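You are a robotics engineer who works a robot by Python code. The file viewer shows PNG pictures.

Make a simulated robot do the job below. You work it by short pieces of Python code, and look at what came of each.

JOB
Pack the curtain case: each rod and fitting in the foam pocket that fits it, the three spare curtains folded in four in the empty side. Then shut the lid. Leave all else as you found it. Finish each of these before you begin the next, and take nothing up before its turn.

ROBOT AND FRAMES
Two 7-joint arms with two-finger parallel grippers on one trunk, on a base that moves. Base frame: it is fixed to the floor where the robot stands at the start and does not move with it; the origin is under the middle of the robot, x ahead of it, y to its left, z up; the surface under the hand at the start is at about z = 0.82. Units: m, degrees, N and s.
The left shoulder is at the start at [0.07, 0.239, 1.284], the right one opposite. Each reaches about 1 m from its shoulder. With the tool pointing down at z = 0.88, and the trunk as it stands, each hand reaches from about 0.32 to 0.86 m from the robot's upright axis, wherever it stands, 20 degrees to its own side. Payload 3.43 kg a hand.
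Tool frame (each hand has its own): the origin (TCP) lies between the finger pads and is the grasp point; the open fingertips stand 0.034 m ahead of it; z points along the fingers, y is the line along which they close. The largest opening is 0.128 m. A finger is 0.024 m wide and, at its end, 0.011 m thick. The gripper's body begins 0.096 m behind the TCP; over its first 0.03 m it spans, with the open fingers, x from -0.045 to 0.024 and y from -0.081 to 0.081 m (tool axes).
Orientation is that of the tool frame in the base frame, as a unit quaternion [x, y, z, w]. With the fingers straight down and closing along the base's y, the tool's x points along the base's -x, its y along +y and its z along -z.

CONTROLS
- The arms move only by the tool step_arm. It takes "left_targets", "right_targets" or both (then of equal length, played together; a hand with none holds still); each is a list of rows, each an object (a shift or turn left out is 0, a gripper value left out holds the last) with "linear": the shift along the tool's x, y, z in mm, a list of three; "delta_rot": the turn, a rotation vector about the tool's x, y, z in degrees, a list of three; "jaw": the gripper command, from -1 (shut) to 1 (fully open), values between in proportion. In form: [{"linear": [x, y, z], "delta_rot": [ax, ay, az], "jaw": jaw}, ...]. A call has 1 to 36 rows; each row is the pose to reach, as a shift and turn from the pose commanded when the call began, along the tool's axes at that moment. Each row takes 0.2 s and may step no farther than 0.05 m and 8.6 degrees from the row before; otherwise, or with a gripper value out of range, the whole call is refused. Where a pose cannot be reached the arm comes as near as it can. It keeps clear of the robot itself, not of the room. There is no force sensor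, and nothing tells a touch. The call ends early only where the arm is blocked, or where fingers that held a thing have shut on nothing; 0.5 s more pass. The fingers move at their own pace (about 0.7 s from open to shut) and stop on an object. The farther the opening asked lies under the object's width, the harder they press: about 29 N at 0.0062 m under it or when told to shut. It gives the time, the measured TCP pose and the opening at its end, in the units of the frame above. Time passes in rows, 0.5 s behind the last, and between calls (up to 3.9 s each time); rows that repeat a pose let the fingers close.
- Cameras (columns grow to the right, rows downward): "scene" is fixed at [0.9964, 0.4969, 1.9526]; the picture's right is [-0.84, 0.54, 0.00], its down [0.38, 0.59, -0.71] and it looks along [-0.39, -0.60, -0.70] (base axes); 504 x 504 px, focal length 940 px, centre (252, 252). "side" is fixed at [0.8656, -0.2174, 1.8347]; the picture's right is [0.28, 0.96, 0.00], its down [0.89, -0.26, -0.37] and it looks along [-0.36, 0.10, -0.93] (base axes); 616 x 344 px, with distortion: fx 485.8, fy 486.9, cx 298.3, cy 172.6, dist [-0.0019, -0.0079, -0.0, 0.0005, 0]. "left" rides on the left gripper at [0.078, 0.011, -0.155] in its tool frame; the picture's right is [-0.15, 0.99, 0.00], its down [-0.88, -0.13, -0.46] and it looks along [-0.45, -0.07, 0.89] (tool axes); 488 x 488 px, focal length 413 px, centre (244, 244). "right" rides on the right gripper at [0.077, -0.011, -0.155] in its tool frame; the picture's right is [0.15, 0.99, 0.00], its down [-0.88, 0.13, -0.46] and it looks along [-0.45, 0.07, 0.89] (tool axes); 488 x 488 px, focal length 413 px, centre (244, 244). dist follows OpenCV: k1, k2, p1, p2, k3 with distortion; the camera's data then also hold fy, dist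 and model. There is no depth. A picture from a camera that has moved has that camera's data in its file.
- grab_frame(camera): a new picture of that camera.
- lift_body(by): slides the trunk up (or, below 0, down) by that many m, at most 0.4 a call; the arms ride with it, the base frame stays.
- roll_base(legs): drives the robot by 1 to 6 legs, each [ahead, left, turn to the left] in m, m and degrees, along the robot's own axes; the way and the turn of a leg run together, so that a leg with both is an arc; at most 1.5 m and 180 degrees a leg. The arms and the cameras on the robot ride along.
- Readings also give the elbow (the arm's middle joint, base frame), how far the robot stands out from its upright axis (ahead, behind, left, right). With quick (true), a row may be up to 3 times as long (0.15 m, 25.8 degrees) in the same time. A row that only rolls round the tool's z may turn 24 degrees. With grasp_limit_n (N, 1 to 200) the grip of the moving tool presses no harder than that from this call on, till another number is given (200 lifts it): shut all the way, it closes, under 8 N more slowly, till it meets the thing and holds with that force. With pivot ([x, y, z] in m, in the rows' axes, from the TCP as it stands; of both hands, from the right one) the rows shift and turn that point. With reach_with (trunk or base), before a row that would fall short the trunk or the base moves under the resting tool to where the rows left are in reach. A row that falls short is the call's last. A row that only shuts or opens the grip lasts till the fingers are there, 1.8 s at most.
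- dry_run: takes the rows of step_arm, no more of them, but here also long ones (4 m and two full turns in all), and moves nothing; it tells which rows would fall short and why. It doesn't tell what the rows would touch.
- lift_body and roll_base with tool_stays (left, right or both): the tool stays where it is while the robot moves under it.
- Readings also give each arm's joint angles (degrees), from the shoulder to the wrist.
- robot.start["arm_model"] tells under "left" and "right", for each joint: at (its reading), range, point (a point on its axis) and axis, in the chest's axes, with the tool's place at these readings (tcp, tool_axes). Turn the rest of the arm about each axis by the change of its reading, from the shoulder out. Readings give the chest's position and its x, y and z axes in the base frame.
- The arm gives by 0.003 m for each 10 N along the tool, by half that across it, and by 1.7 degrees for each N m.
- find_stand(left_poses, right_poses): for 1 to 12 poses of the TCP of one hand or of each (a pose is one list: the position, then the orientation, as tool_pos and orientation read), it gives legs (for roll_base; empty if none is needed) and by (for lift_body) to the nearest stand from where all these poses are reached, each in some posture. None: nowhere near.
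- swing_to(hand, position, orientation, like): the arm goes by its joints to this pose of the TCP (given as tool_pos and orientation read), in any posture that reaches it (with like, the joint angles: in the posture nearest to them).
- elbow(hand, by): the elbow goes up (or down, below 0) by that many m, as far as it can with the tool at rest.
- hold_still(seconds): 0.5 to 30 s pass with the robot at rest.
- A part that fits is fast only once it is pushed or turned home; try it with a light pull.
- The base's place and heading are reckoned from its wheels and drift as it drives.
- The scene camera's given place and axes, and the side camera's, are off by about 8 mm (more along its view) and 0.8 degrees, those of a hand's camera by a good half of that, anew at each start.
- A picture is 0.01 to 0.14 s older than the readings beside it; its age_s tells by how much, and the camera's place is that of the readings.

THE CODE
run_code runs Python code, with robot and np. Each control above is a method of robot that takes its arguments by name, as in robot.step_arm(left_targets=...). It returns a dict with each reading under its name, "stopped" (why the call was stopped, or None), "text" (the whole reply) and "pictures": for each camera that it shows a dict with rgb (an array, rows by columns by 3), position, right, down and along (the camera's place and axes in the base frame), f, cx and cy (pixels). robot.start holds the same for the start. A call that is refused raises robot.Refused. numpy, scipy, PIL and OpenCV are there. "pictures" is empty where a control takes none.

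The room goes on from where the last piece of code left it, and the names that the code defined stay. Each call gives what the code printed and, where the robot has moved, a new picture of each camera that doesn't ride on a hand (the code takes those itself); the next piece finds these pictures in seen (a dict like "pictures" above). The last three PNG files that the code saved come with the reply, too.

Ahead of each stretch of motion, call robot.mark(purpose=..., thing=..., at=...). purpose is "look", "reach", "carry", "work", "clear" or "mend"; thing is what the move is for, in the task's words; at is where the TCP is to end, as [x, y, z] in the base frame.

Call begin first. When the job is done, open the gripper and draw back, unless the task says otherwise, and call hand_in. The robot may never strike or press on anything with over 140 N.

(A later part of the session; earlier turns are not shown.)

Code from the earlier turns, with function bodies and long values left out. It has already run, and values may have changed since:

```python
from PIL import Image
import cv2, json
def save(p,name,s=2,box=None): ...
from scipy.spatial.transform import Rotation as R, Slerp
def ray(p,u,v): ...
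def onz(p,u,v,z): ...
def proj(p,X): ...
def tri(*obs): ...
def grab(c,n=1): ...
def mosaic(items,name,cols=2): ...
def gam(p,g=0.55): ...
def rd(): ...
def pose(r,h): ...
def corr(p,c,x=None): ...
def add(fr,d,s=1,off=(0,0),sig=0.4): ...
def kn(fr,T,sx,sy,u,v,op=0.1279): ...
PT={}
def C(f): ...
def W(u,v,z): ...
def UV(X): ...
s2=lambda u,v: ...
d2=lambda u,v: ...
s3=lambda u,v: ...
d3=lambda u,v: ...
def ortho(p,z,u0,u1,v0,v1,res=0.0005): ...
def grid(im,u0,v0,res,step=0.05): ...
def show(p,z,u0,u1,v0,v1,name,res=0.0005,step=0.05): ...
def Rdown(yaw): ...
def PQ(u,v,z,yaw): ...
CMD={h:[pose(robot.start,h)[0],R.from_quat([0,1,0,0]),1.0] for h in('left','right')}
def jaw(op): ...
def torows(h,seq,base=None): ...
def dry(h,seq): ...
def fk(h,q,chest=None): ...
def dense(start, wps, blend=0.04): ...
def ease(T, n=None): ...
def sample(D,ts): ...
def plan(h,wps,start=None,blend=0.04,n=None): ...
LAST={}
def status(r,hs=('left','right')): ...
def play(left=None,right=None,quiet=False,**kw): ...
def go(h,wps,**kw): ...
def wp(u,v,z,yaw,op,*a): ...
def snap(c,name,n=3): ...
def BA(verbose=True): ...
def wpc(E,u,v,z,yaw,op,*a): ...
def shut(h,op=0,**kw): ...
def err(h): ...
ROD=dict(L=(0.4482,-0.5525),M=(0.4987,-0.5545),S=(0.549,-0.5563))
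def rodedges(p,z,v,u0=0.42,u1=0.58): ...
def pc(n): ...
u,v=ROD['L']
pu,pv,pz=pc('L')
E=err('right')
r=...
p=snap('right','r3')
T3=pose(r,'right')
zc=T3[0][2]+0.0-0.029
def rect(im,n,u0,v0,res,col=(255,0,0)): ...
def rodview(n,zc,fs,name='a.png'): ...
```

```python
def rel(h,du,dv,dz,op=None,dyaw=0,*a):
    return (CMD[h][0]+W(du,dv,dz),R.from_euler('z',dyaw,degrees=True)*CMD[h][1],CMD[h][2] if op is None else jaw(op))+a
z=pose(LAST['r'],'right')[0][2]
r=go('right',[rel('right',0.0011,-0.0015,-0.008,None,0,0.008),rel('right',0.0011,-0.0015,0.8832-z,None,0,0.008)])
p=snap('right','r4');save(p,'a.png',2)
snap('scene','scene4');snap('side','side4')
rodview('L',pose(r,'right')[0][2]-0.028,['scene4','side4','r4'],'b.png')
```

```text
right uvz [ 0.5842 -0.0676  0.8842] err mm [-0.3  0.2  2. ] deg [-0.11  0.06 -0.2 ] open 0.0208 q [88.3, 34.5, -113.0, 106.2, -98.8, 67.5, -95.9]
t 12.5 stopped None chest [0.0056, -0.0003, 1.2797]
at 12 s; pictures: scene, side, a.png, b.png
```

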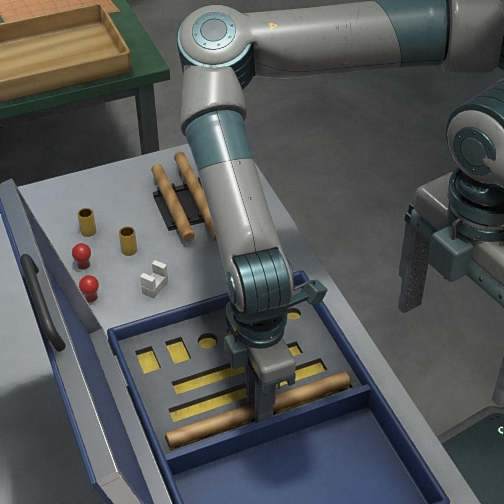

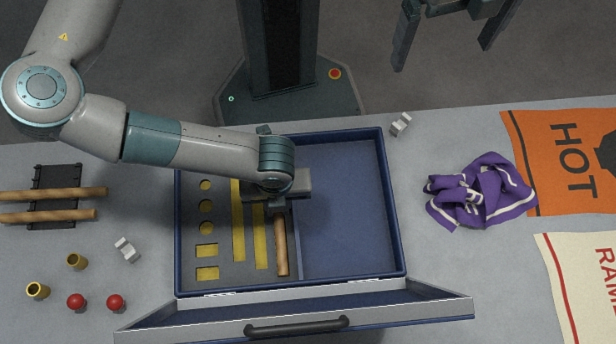

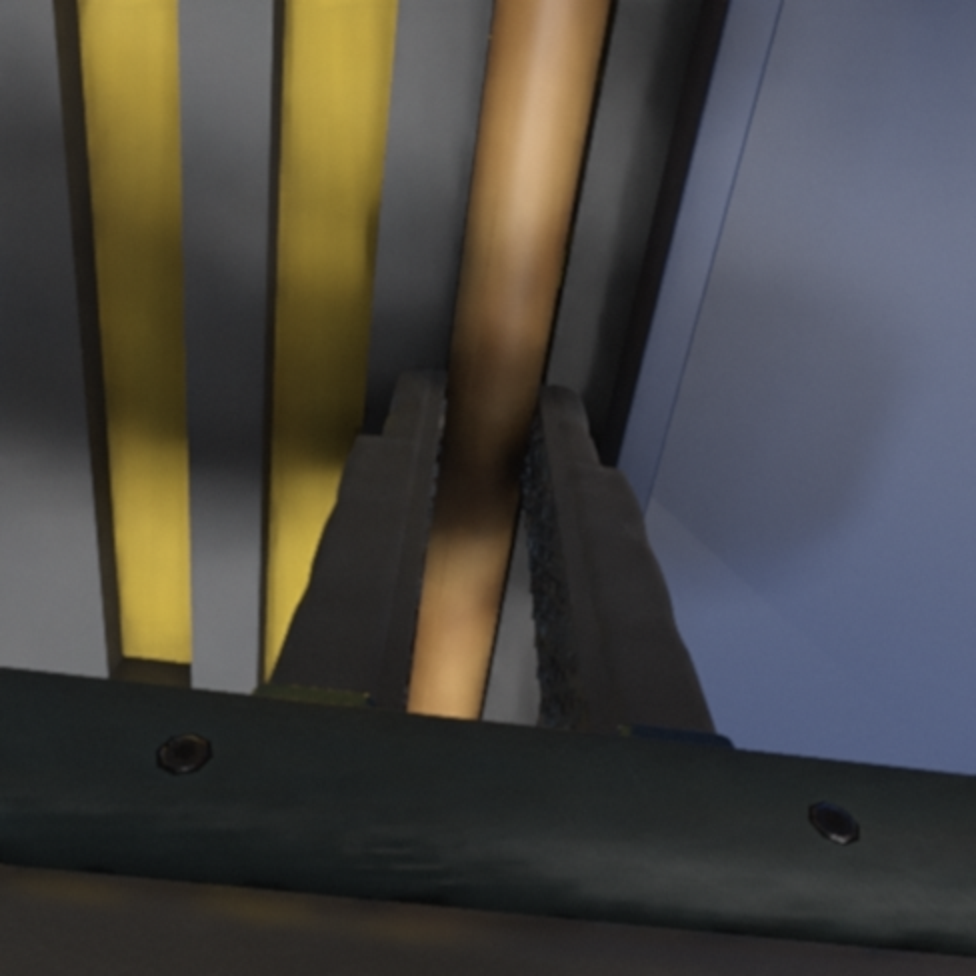

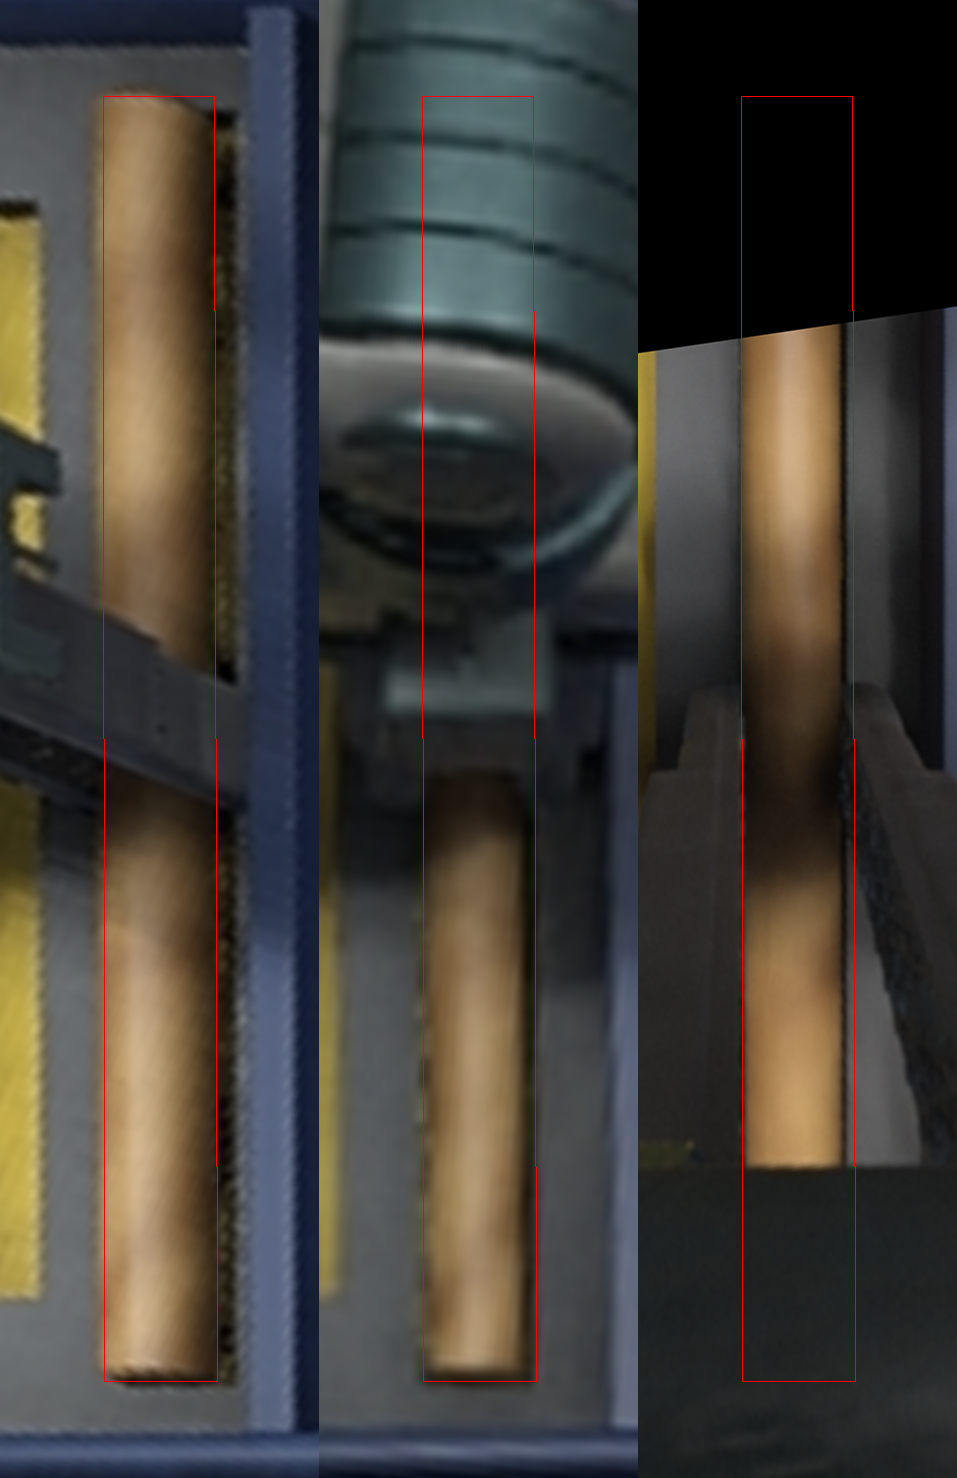

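```python
robot.mark(purpose='clear',thing='long rod',at=list(map(float,W(pu,pv,0.96))))
r=shut('right',0.029)
snap('scene','scene5');snap('side','side5');p=snap('right','r5')
rodview('L',0.849,['scene5','side5','r5'],'b.png')
```

```text
right uvz [ 0.5842 -0.0681  0.8842] err mm [-0.4 -0.3  2. ] deg [ 0.01  0.05 -0.2 ] open 0.0286 q [88.3, 34.7, -113.0, 106.2, -98.8, 67.4, -96.0]
t 13.0 stopped None chest [0.0053, -0.0003, 1.2797]
at 13 s; pictures: scene, side, b.png
```

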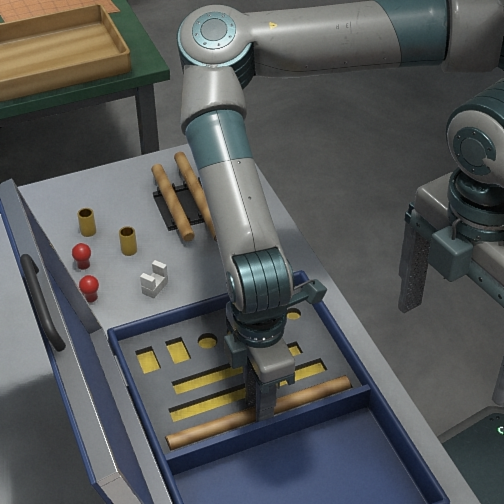

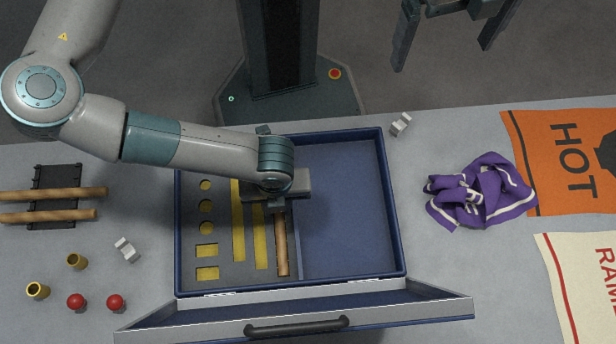

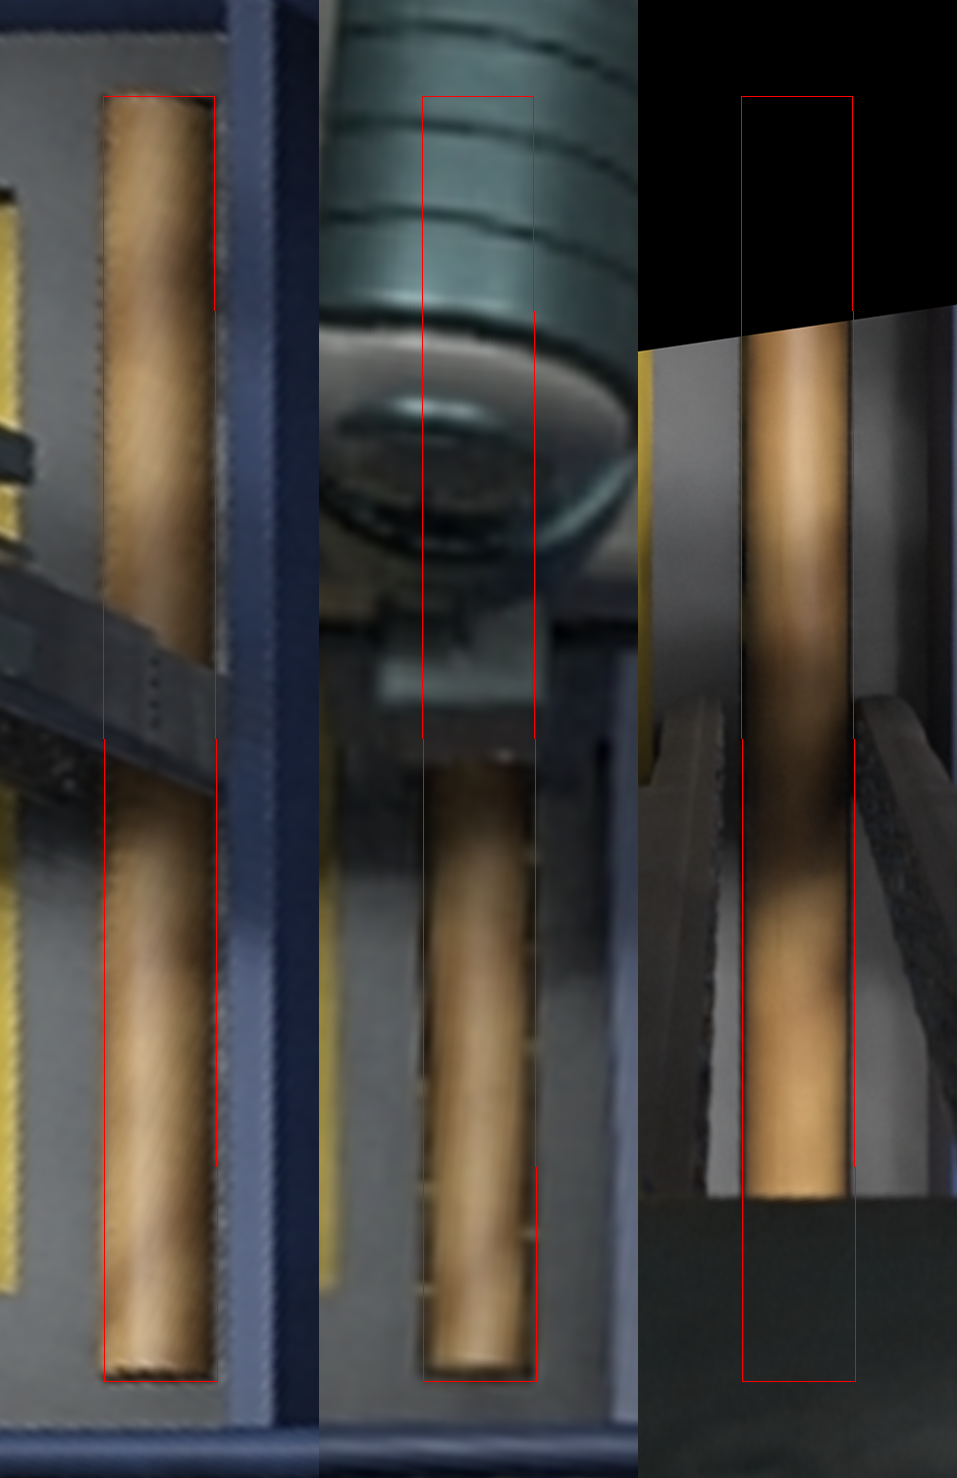

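```python
I3=R.identity()
E=(np.array([-1.2,0.2,1.5])*1e-3,I3)
u,v=ROD['M'];u+=0.0008
robot.mark(purpose='reach',thing='middle rod',at=list(map(float,W(u,v,0.871))))
r=go('right',[rel('right',0,0,0.035,0.029,0,0.03),wpc(E,pu-0.005,pv-0.03,0.975,-4,0.034,0.04),wpc(E,u,v,0.975,-92.27,0.042,0.045),wpc(E,u,v,0.91,-92.27,0.042,0.035),wpc(E,u,v,0.871,-92.27,0.042,0.02)])
p=snap('right','r6');save(p,'a.png',2)
snap('scene','scene6');snap('side','side6')
print(rodedges(C('r6'),0.8415,-0.52))
show(C('scene6'),0.842,0.40,0.60,-0.72,-0.38,'b.png',0.00025,0.02)
```

```text
right uvz [ 0.4999 -0.5546  0.8711] err mm [-0.9  0.1  1.6] deg [0.02 0.16 0.08] open 0.0408 q [91.6, 90.8, -119.7, 102.2, -96.6, 62.5, -64.5]
t 18.2 stopped None chest [0.0039, -0.0021, 1.2833]
[0.489  0.5116 0.5384 0.5626]
at 18 s; pictures: scene, side, a.png, b.png
```

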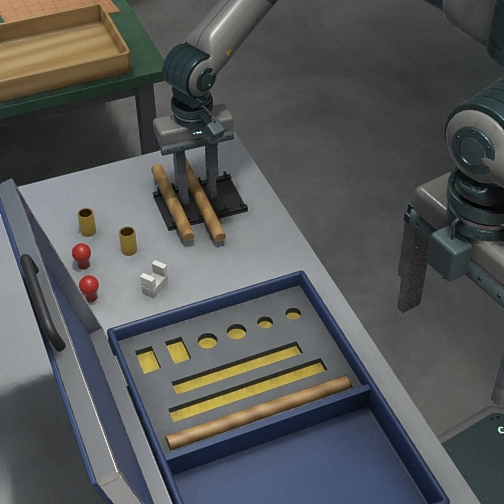

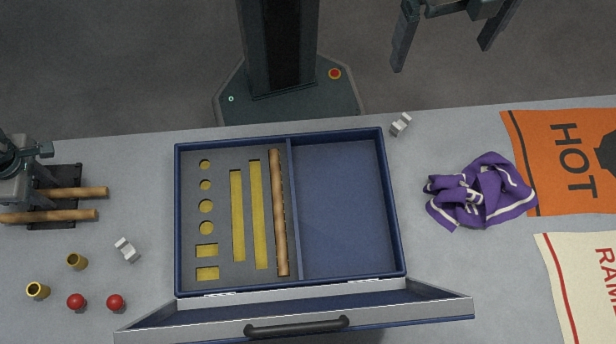

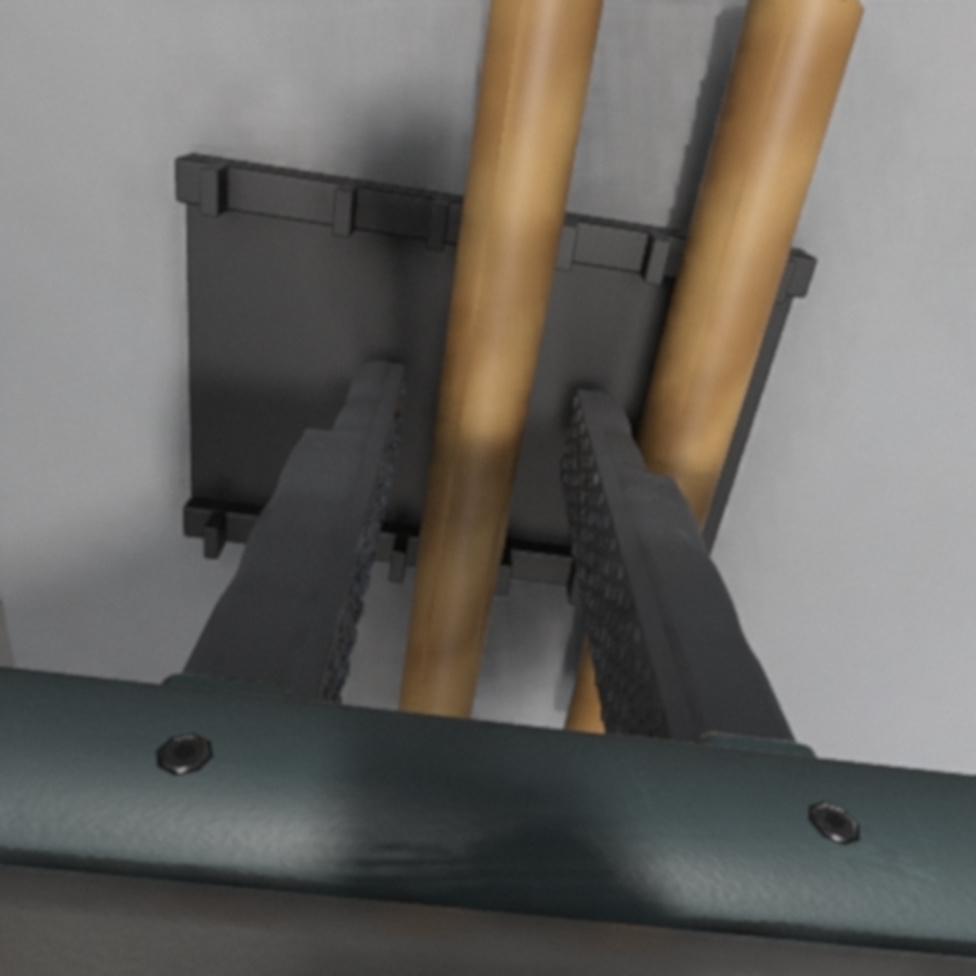

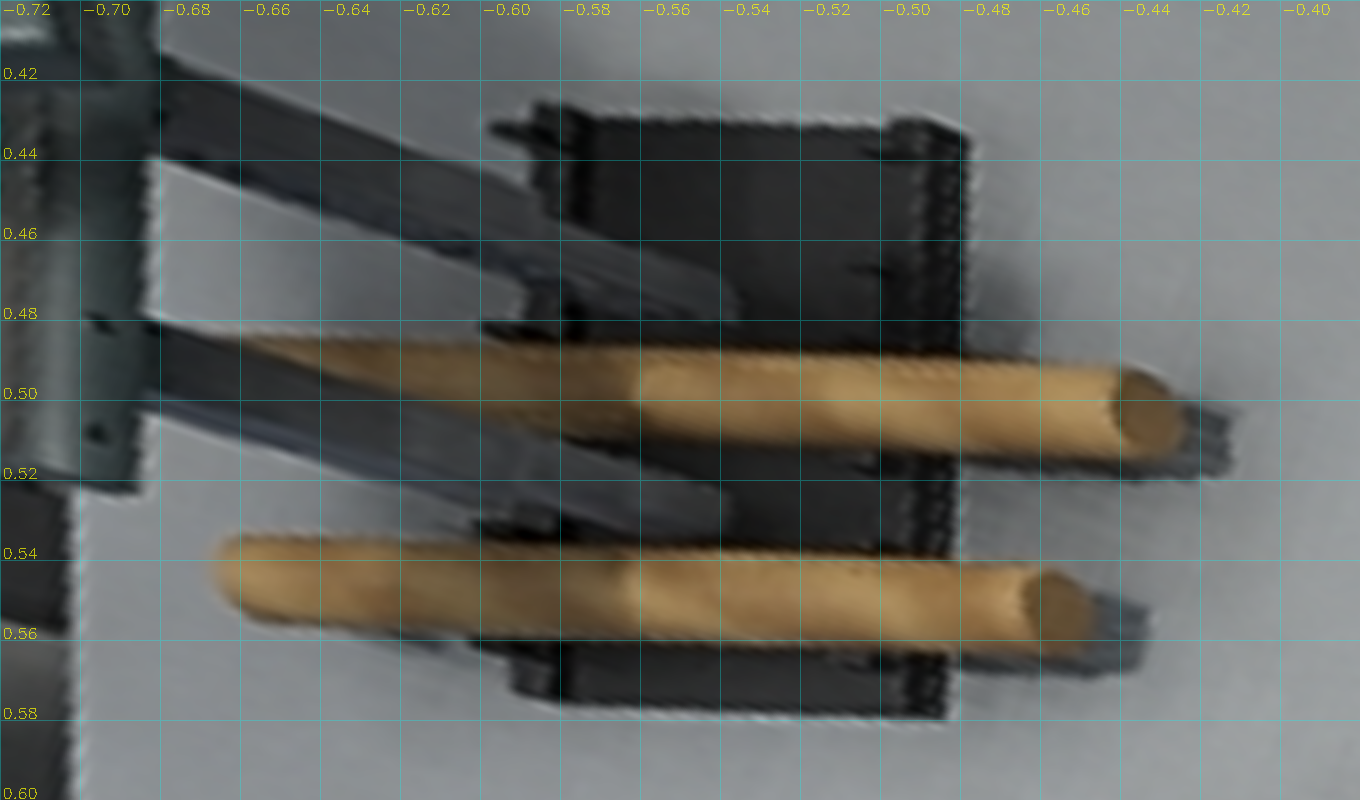

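```python
r=shut('right')
E=err('right')
pu,pv,pz=pc('M');print(pu,pv)
E2=(np.array([-0.5,0.4,1.8])*1e-3,I3)
robot.mark(purpose='carry',thing='middle rod',at=list(map(float,W(pu,pv,0.8835))))
if 0.015<r['right_opening']<0.023:
    r=go('right',[rel('right',0,0,0.03,None,0,0.025),wpc(E,u+0.01,v+0.02,0.975,-88,0,0.04),wpc(E2,pu,pv-0.02,0.975,-2,0,0.045),wpc(E2,pu,pv,0.92,0,0,0.03),wpc(E2,pu,pv,0.897,0,0,0.015),wpc(E2,pu,pv,0.8835,0,0,0.007)])
p=snap('right','r7');snap('scene','scene7');snap('side','side7')
rodview('M',pose(r,'right')[0][2]-0.028,['scene7','side7','r7'],'b.png')
```

```text
right uvz [ 0.5005 -0.5546  0.8713] err mm [-0.3 -0.   1.8] deg [0.02 0.16 0.24] open 0.0208 q [91.5, 90.7, -119.7, 102.0, -96.5, 62.5, -64.6]
t 19.3 stopped None chest [0.0039, -0.002, 1.2833]
0.5824968940646061 -0.11071083981555092
right uvz [ 0.5814 -0.1104  0.8843] err mm [-1.6  0.9  2.6] deg [-0.23  0.02 -0.01] open 0.0208 q [88.9, 40.0, -114.1, 109.0, -99.7, 67.1, -98.5]
t 23.8 stopped None chest [0.0054, -0.0005, 1.279]
at 24 s; pictures: scene, side, b.png
```

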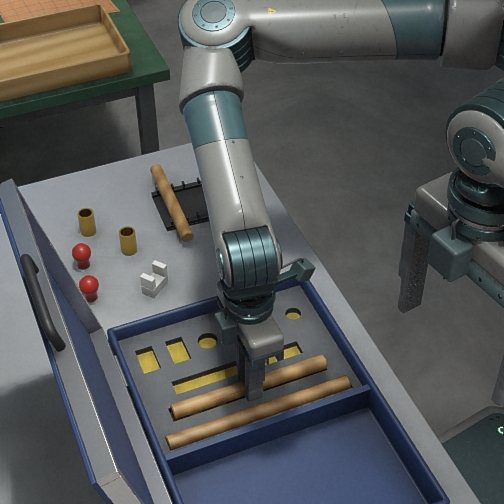

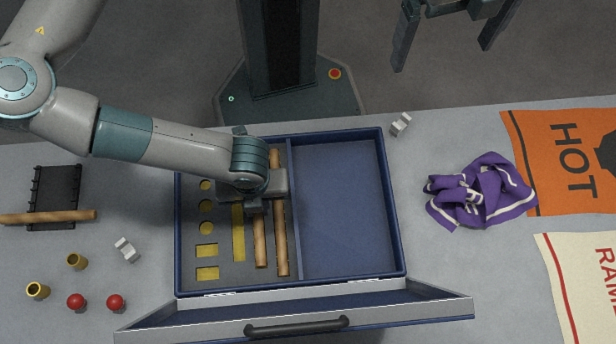

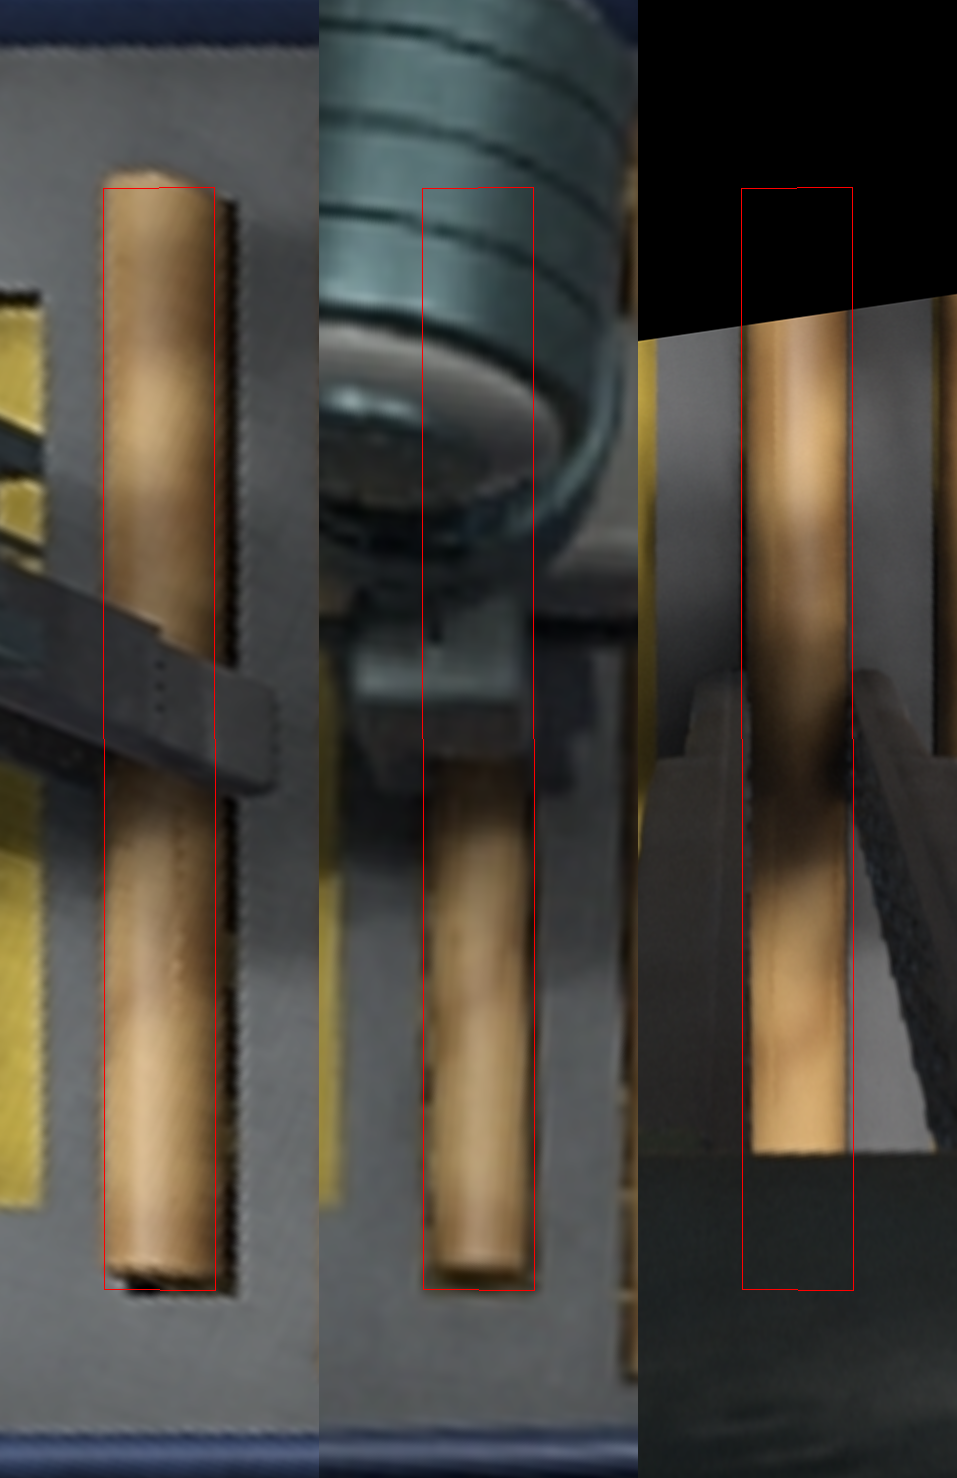

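```python
w=rel('right',0.0015,-0.0002,-0.001)
r=play(right=[w,w])
p=snap('right','r7');snap('scene','scene7');snap('side','side7')
rodview('M',pose(r,'right')[0][2]-0.028,['scene7','side7','r7'],'a.png')
robot.mark(purpose='clear',thing='middle rod',at=list(map(float,W(pu,pv,0.96))))
r=shut('right',0.029)
p=snap('right','r8');snap('scene','scene8');snap('side','side8')
rodview('M',0.849,['scene8','side8','r8'],'b.png')
```

```text
right uvz [ 0.5814 -0.1105  0.8842] err mm [-3.   1.3  3.5] deg [0.  0.  0.1] open 0.0208 q [88.8, 40.0, -114.0, 108.7, -99.5, 66.9, -99.0]
t 24.4 stopped None chest [0.0043, -0.0004, 1.279]
right uvz [ 0.5823 -0.1113  0.8842] err mm [-2.2  0.4  3.5] deg [0.15 0.33 0.33] open 0.0283 q [88.8, 40.1, -113.9, 108.3, -99.0, 66.9, -99.8]
t 25.0 stopped None chest [0.0038, -0.0003, 1.279]
at 26 s; pictures: scene, side, a.png, b.png
```

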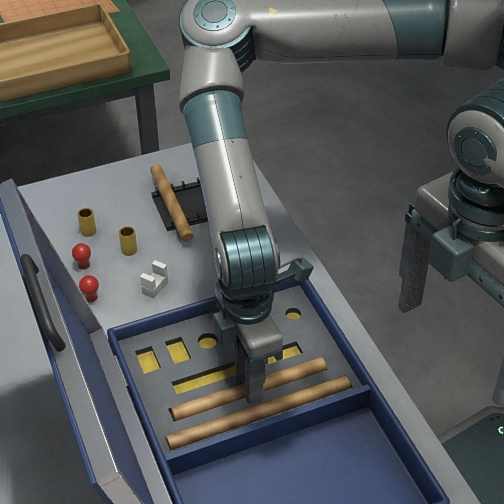

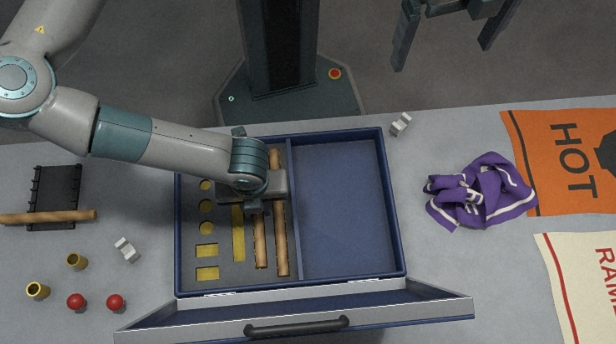

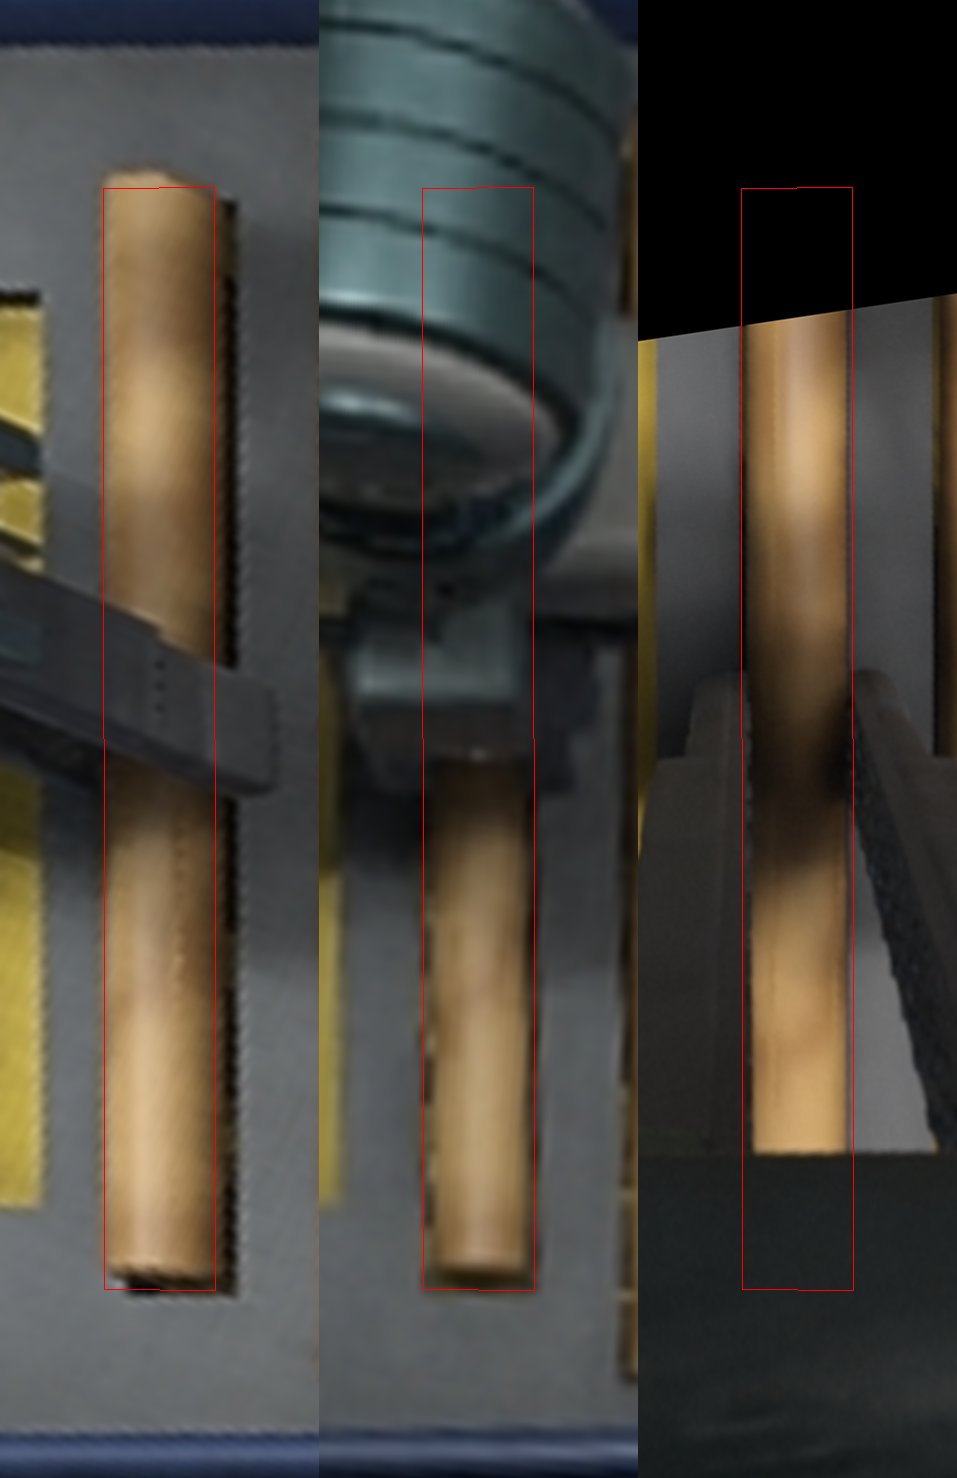

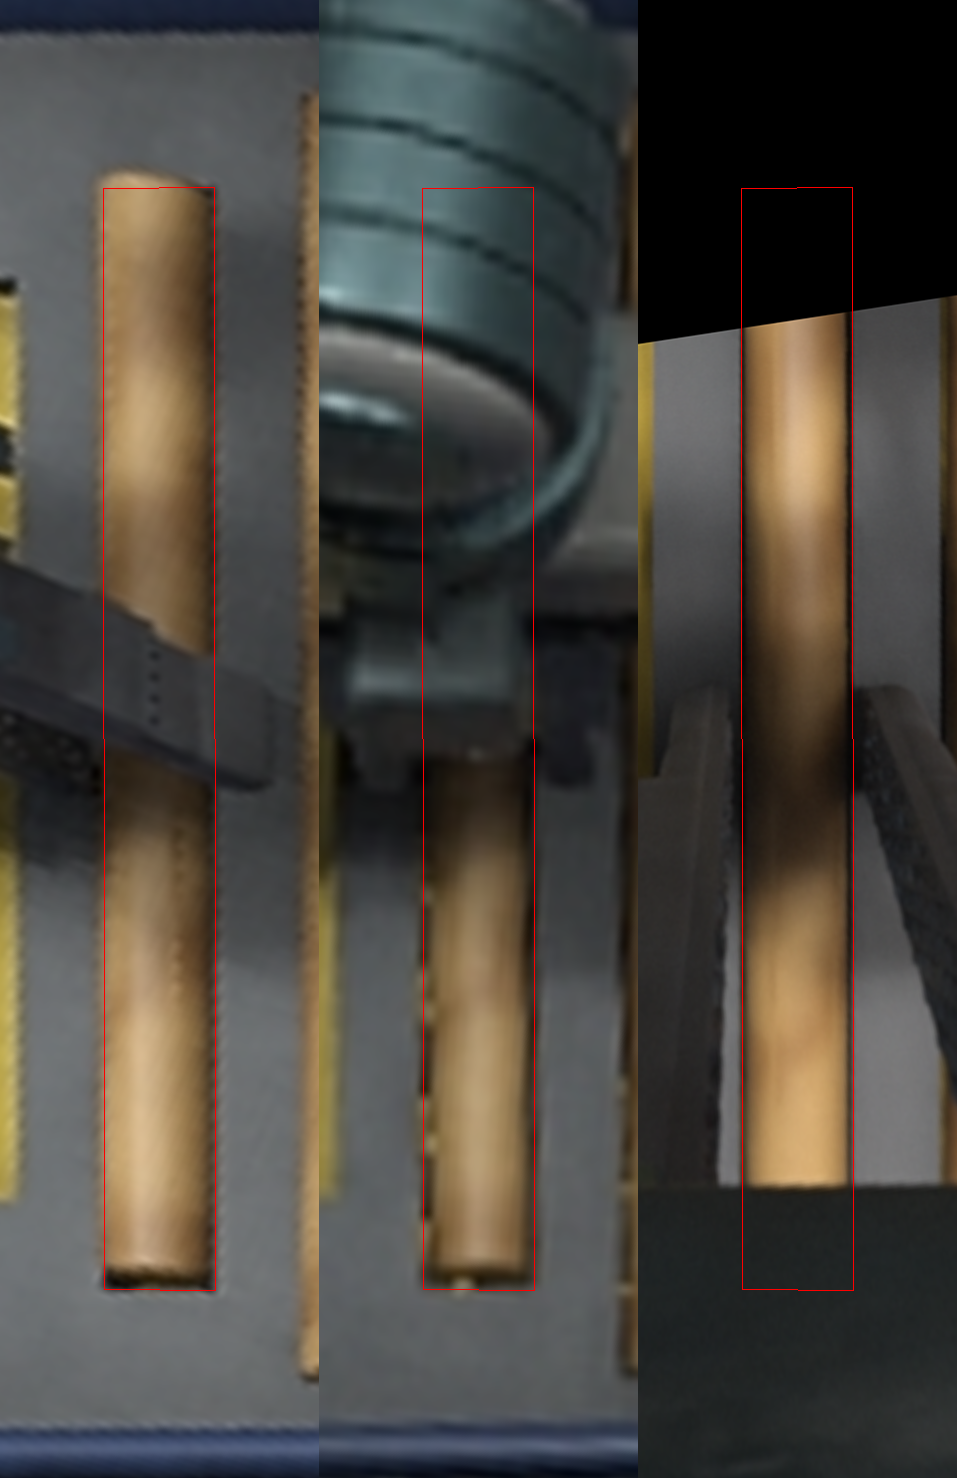

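```python
E=(np.array([-1.0,0.1,1.6])*1e-3,I3)
u,v=ROD['S'];u+=0.001
robot.mark(purpose='reach',thing='short rod',at=list(map(float,W(u,v,0.871))))
r=go('right',[rel('right',0,0,0.037,0.029,0,0.03),wpc(E,pu-0.003,pv-0.03,0.975,-4,0.034,0.04),wpc(E,u,v,0.975,-92.27,0.042,0.045),wpc(E,u,v,0.91,-92.27,0.042,0.035),wpc(E,u,v,0.871,-92.27,0.042,0.02)])
p=snap('right','r9');save(p,'a.png',2)
e=rodedges(C('r9'),0.8415,-0.52);print(e)
r=shut('right')
E=err('right');gv=UV(pose(r,'right')[0])[1]-v
pu,pv,pz=pc('S');print(pu,pv,gv);pu+=0.0007-gv
E2=(np.array([-1.3,0.8,1.6])*1e-3,I3)
robot.mark(purpose='carry',thing='short rod',at=list(map(float,W(pu,pv,0.885))))
if 0.015<r['right_opening']<0.023:
    r=go('right',[rel('right',0,0,0.03,None,0,0.025),wpc(E,u+0.005,v+0.02,0.975,-88,0,0.04),wpc(E2,pu,pv-0.02,0.975,-2,0,0.045),wpc(E2,pu,pv,0.92,0,0,0.03),wpc(E2,pu,pv,0.897,0,0,0.015),wpc(E2,pu,pv,0.885,0,0,0.007)])
p=snap('right','r7');snap('scene','scene7');snap('side','side7')
rodview('S',pose(r,'right')[0][2]-0.028,['scene7','side7','r7'],'b.png')
```

```text
right uvz [ 0.55   -0.5567  0.8702] err mm [-1.  -0.3  0.8] deg [-0.02 -0.16 -0.08] open 0.0419 q [91.1, 84.7, -118.8, 94.1, -92.2, 62.1, -67.3]
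t 30.9 stopped None chest [0.0042, -0.0022, 1.28]
[0.5412 0.5636]
right uvz [ 0.5502 -0.5559  0.8713] err mm [-0.7  0.5  1.9] deg [ 0.16 -0.02 -0.08] open 0.0208 q [91.2, 84.7, -118.6, 94.1, -92.0, 62.4, -67.3]
t 31.9 stopped None chest [0.0042, -0.0023, 1.28]
0.582456781056425 -0.15476144889942856 0.0004131667810893802
right uvz [ 0.5833 -0.1549  0.8842] err mm [-0.7  0.6  0.8] deg [-0.02 -0.23 -0.13] open 0.0208 q [88.9, 45.8, -114.2, 110.3, -100.4, 66.9, -102.7]
t 37.0 stopped None chest [0.0054, -0.0007, 1.2788]
at 37 s; pictures: scene, side, a.png, b.png
```

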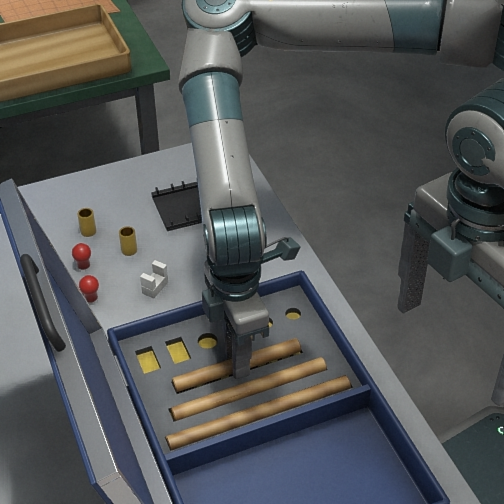

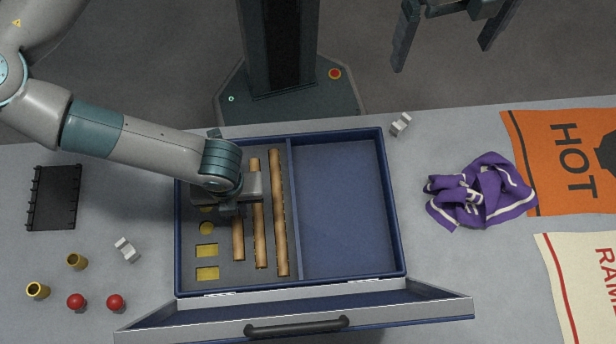

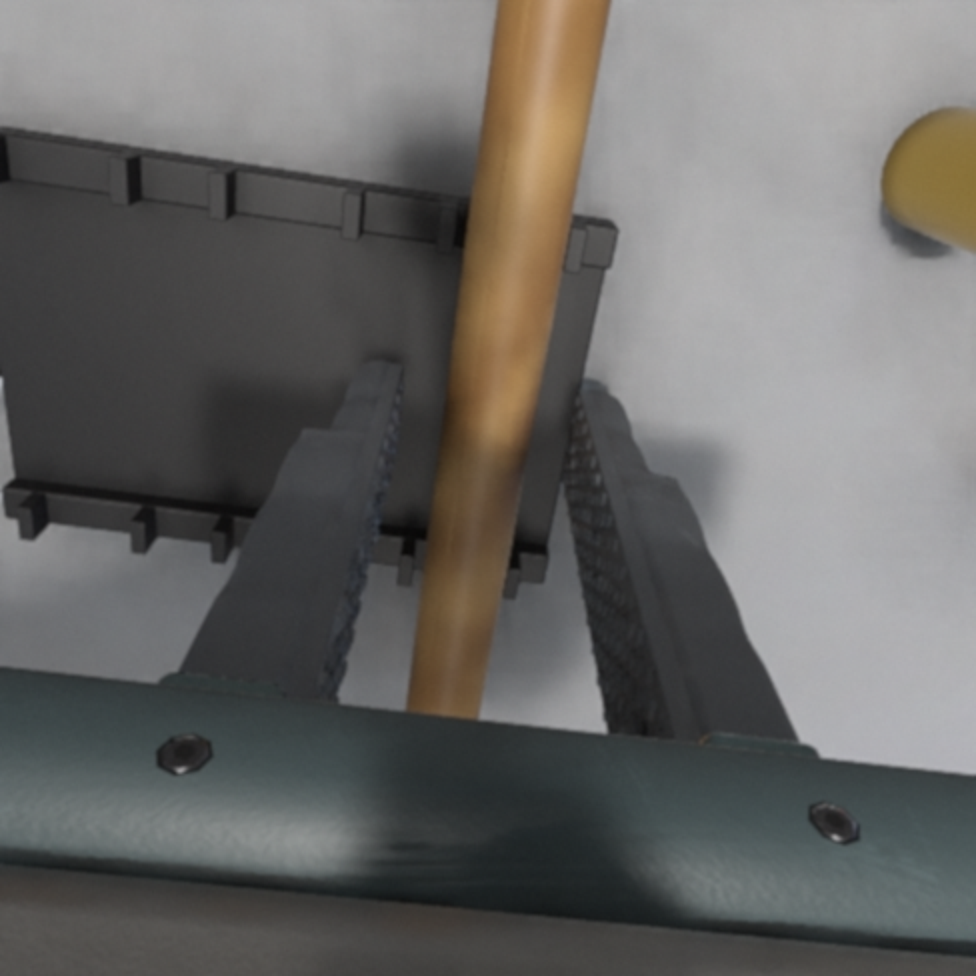

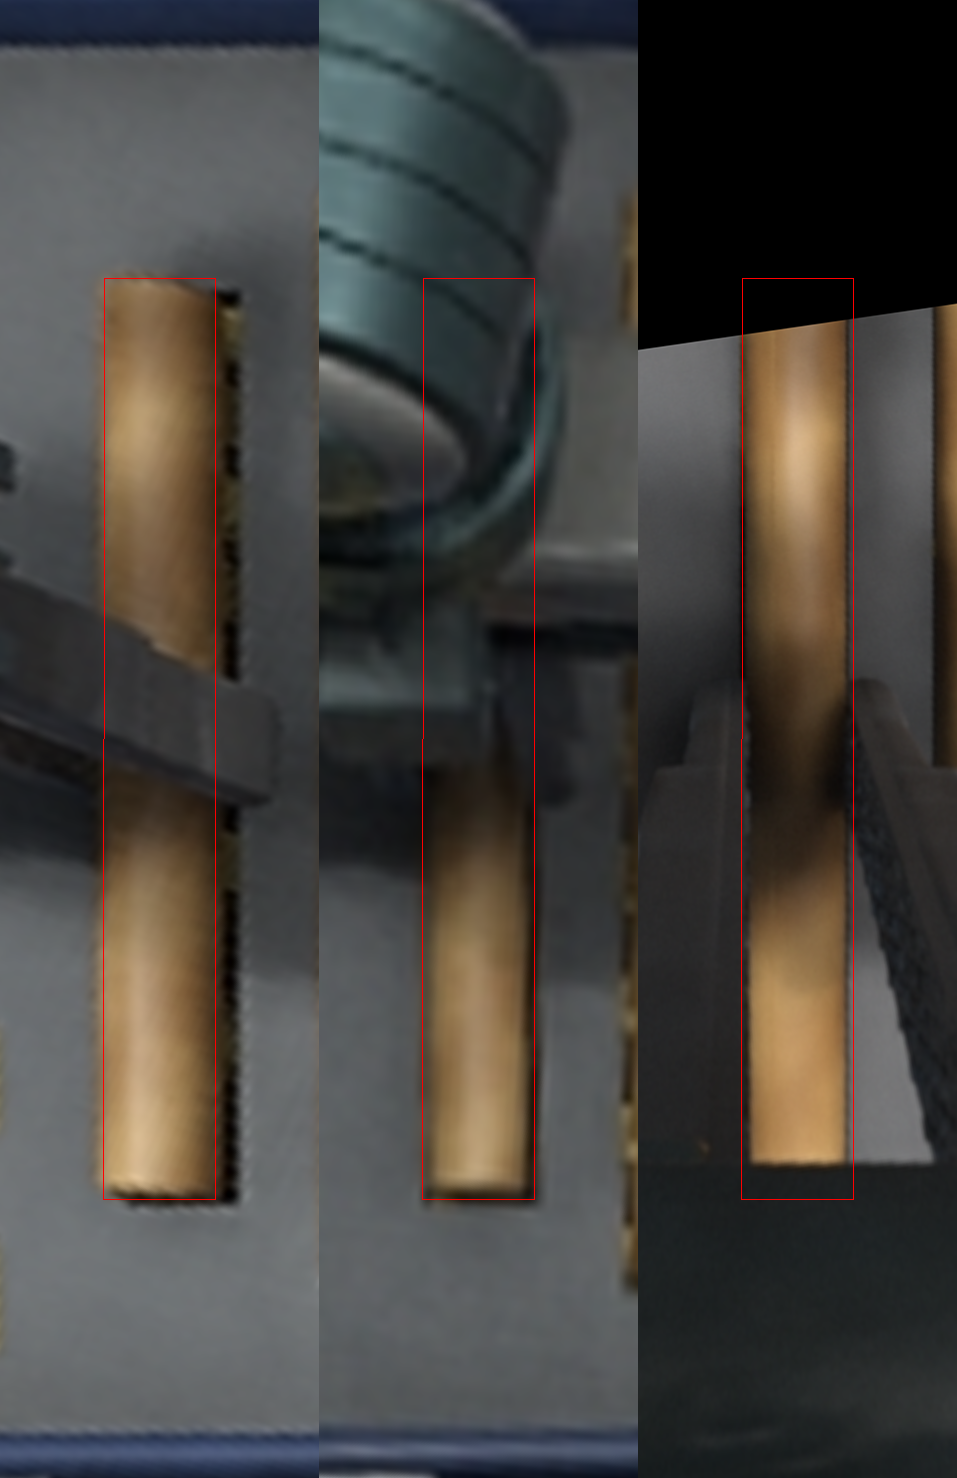

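```python
robot.mark(purpose='clear',thing='short rod',at=list(map(float,W(pu,pv,0.95))))
r=shut('right',0.029)
p=snap('right','r8');snap('scene','scene8');snap('side','side8')
rodview('S',0.849,['scene8','side8','r8'],'b.png')
E=(np.array([-0.8,0.3,1.2])*1e-3,I3)
u,v=0.6386,-0.3842
robot.mark(purpose='reach',thing='bracket',at=list(map(float,W(u,v,0.876))))
r=go('right',[rel('right',0,0,0.037,0.029,0,0.03),wpc(E,pu+0.003,pv-0.03,0.97,-4,0.036,0.04),wpc(E,u,v,0.97,-52.5,0.066,0.045),wpc(E,u,v,0.925,-52.5,0.066,0.03)])
p=snap('right','r10');save(p,'a.png',3)
```

```text
right uvz [ 0.5835 -0.1551  0.8842] err mm [-0.6  0.4  0.8] deg [ 0.1  -0.12 -0.13] open 0.0286 q [88.9, 45.9, -114.1, 110.2, -100.2, 66.8, -102.8]
t 37.5 stopped None chest [0.0053, -0.0008, 1.2788]
right uvz [ 0.6381 -0.3849  0.9247] err mm [-1.4 -0.3  0.9] deg [0.   0.   0.14] open 0.0658 q [94.6, 67.0, -114.4, 97.4, -90.9, 69.6, -87.1]
t 40.3 stopped None chest [0.0048, -0.0016, 1.2779]
at 40 s; pictures: scene, side, b.png, a.png
```

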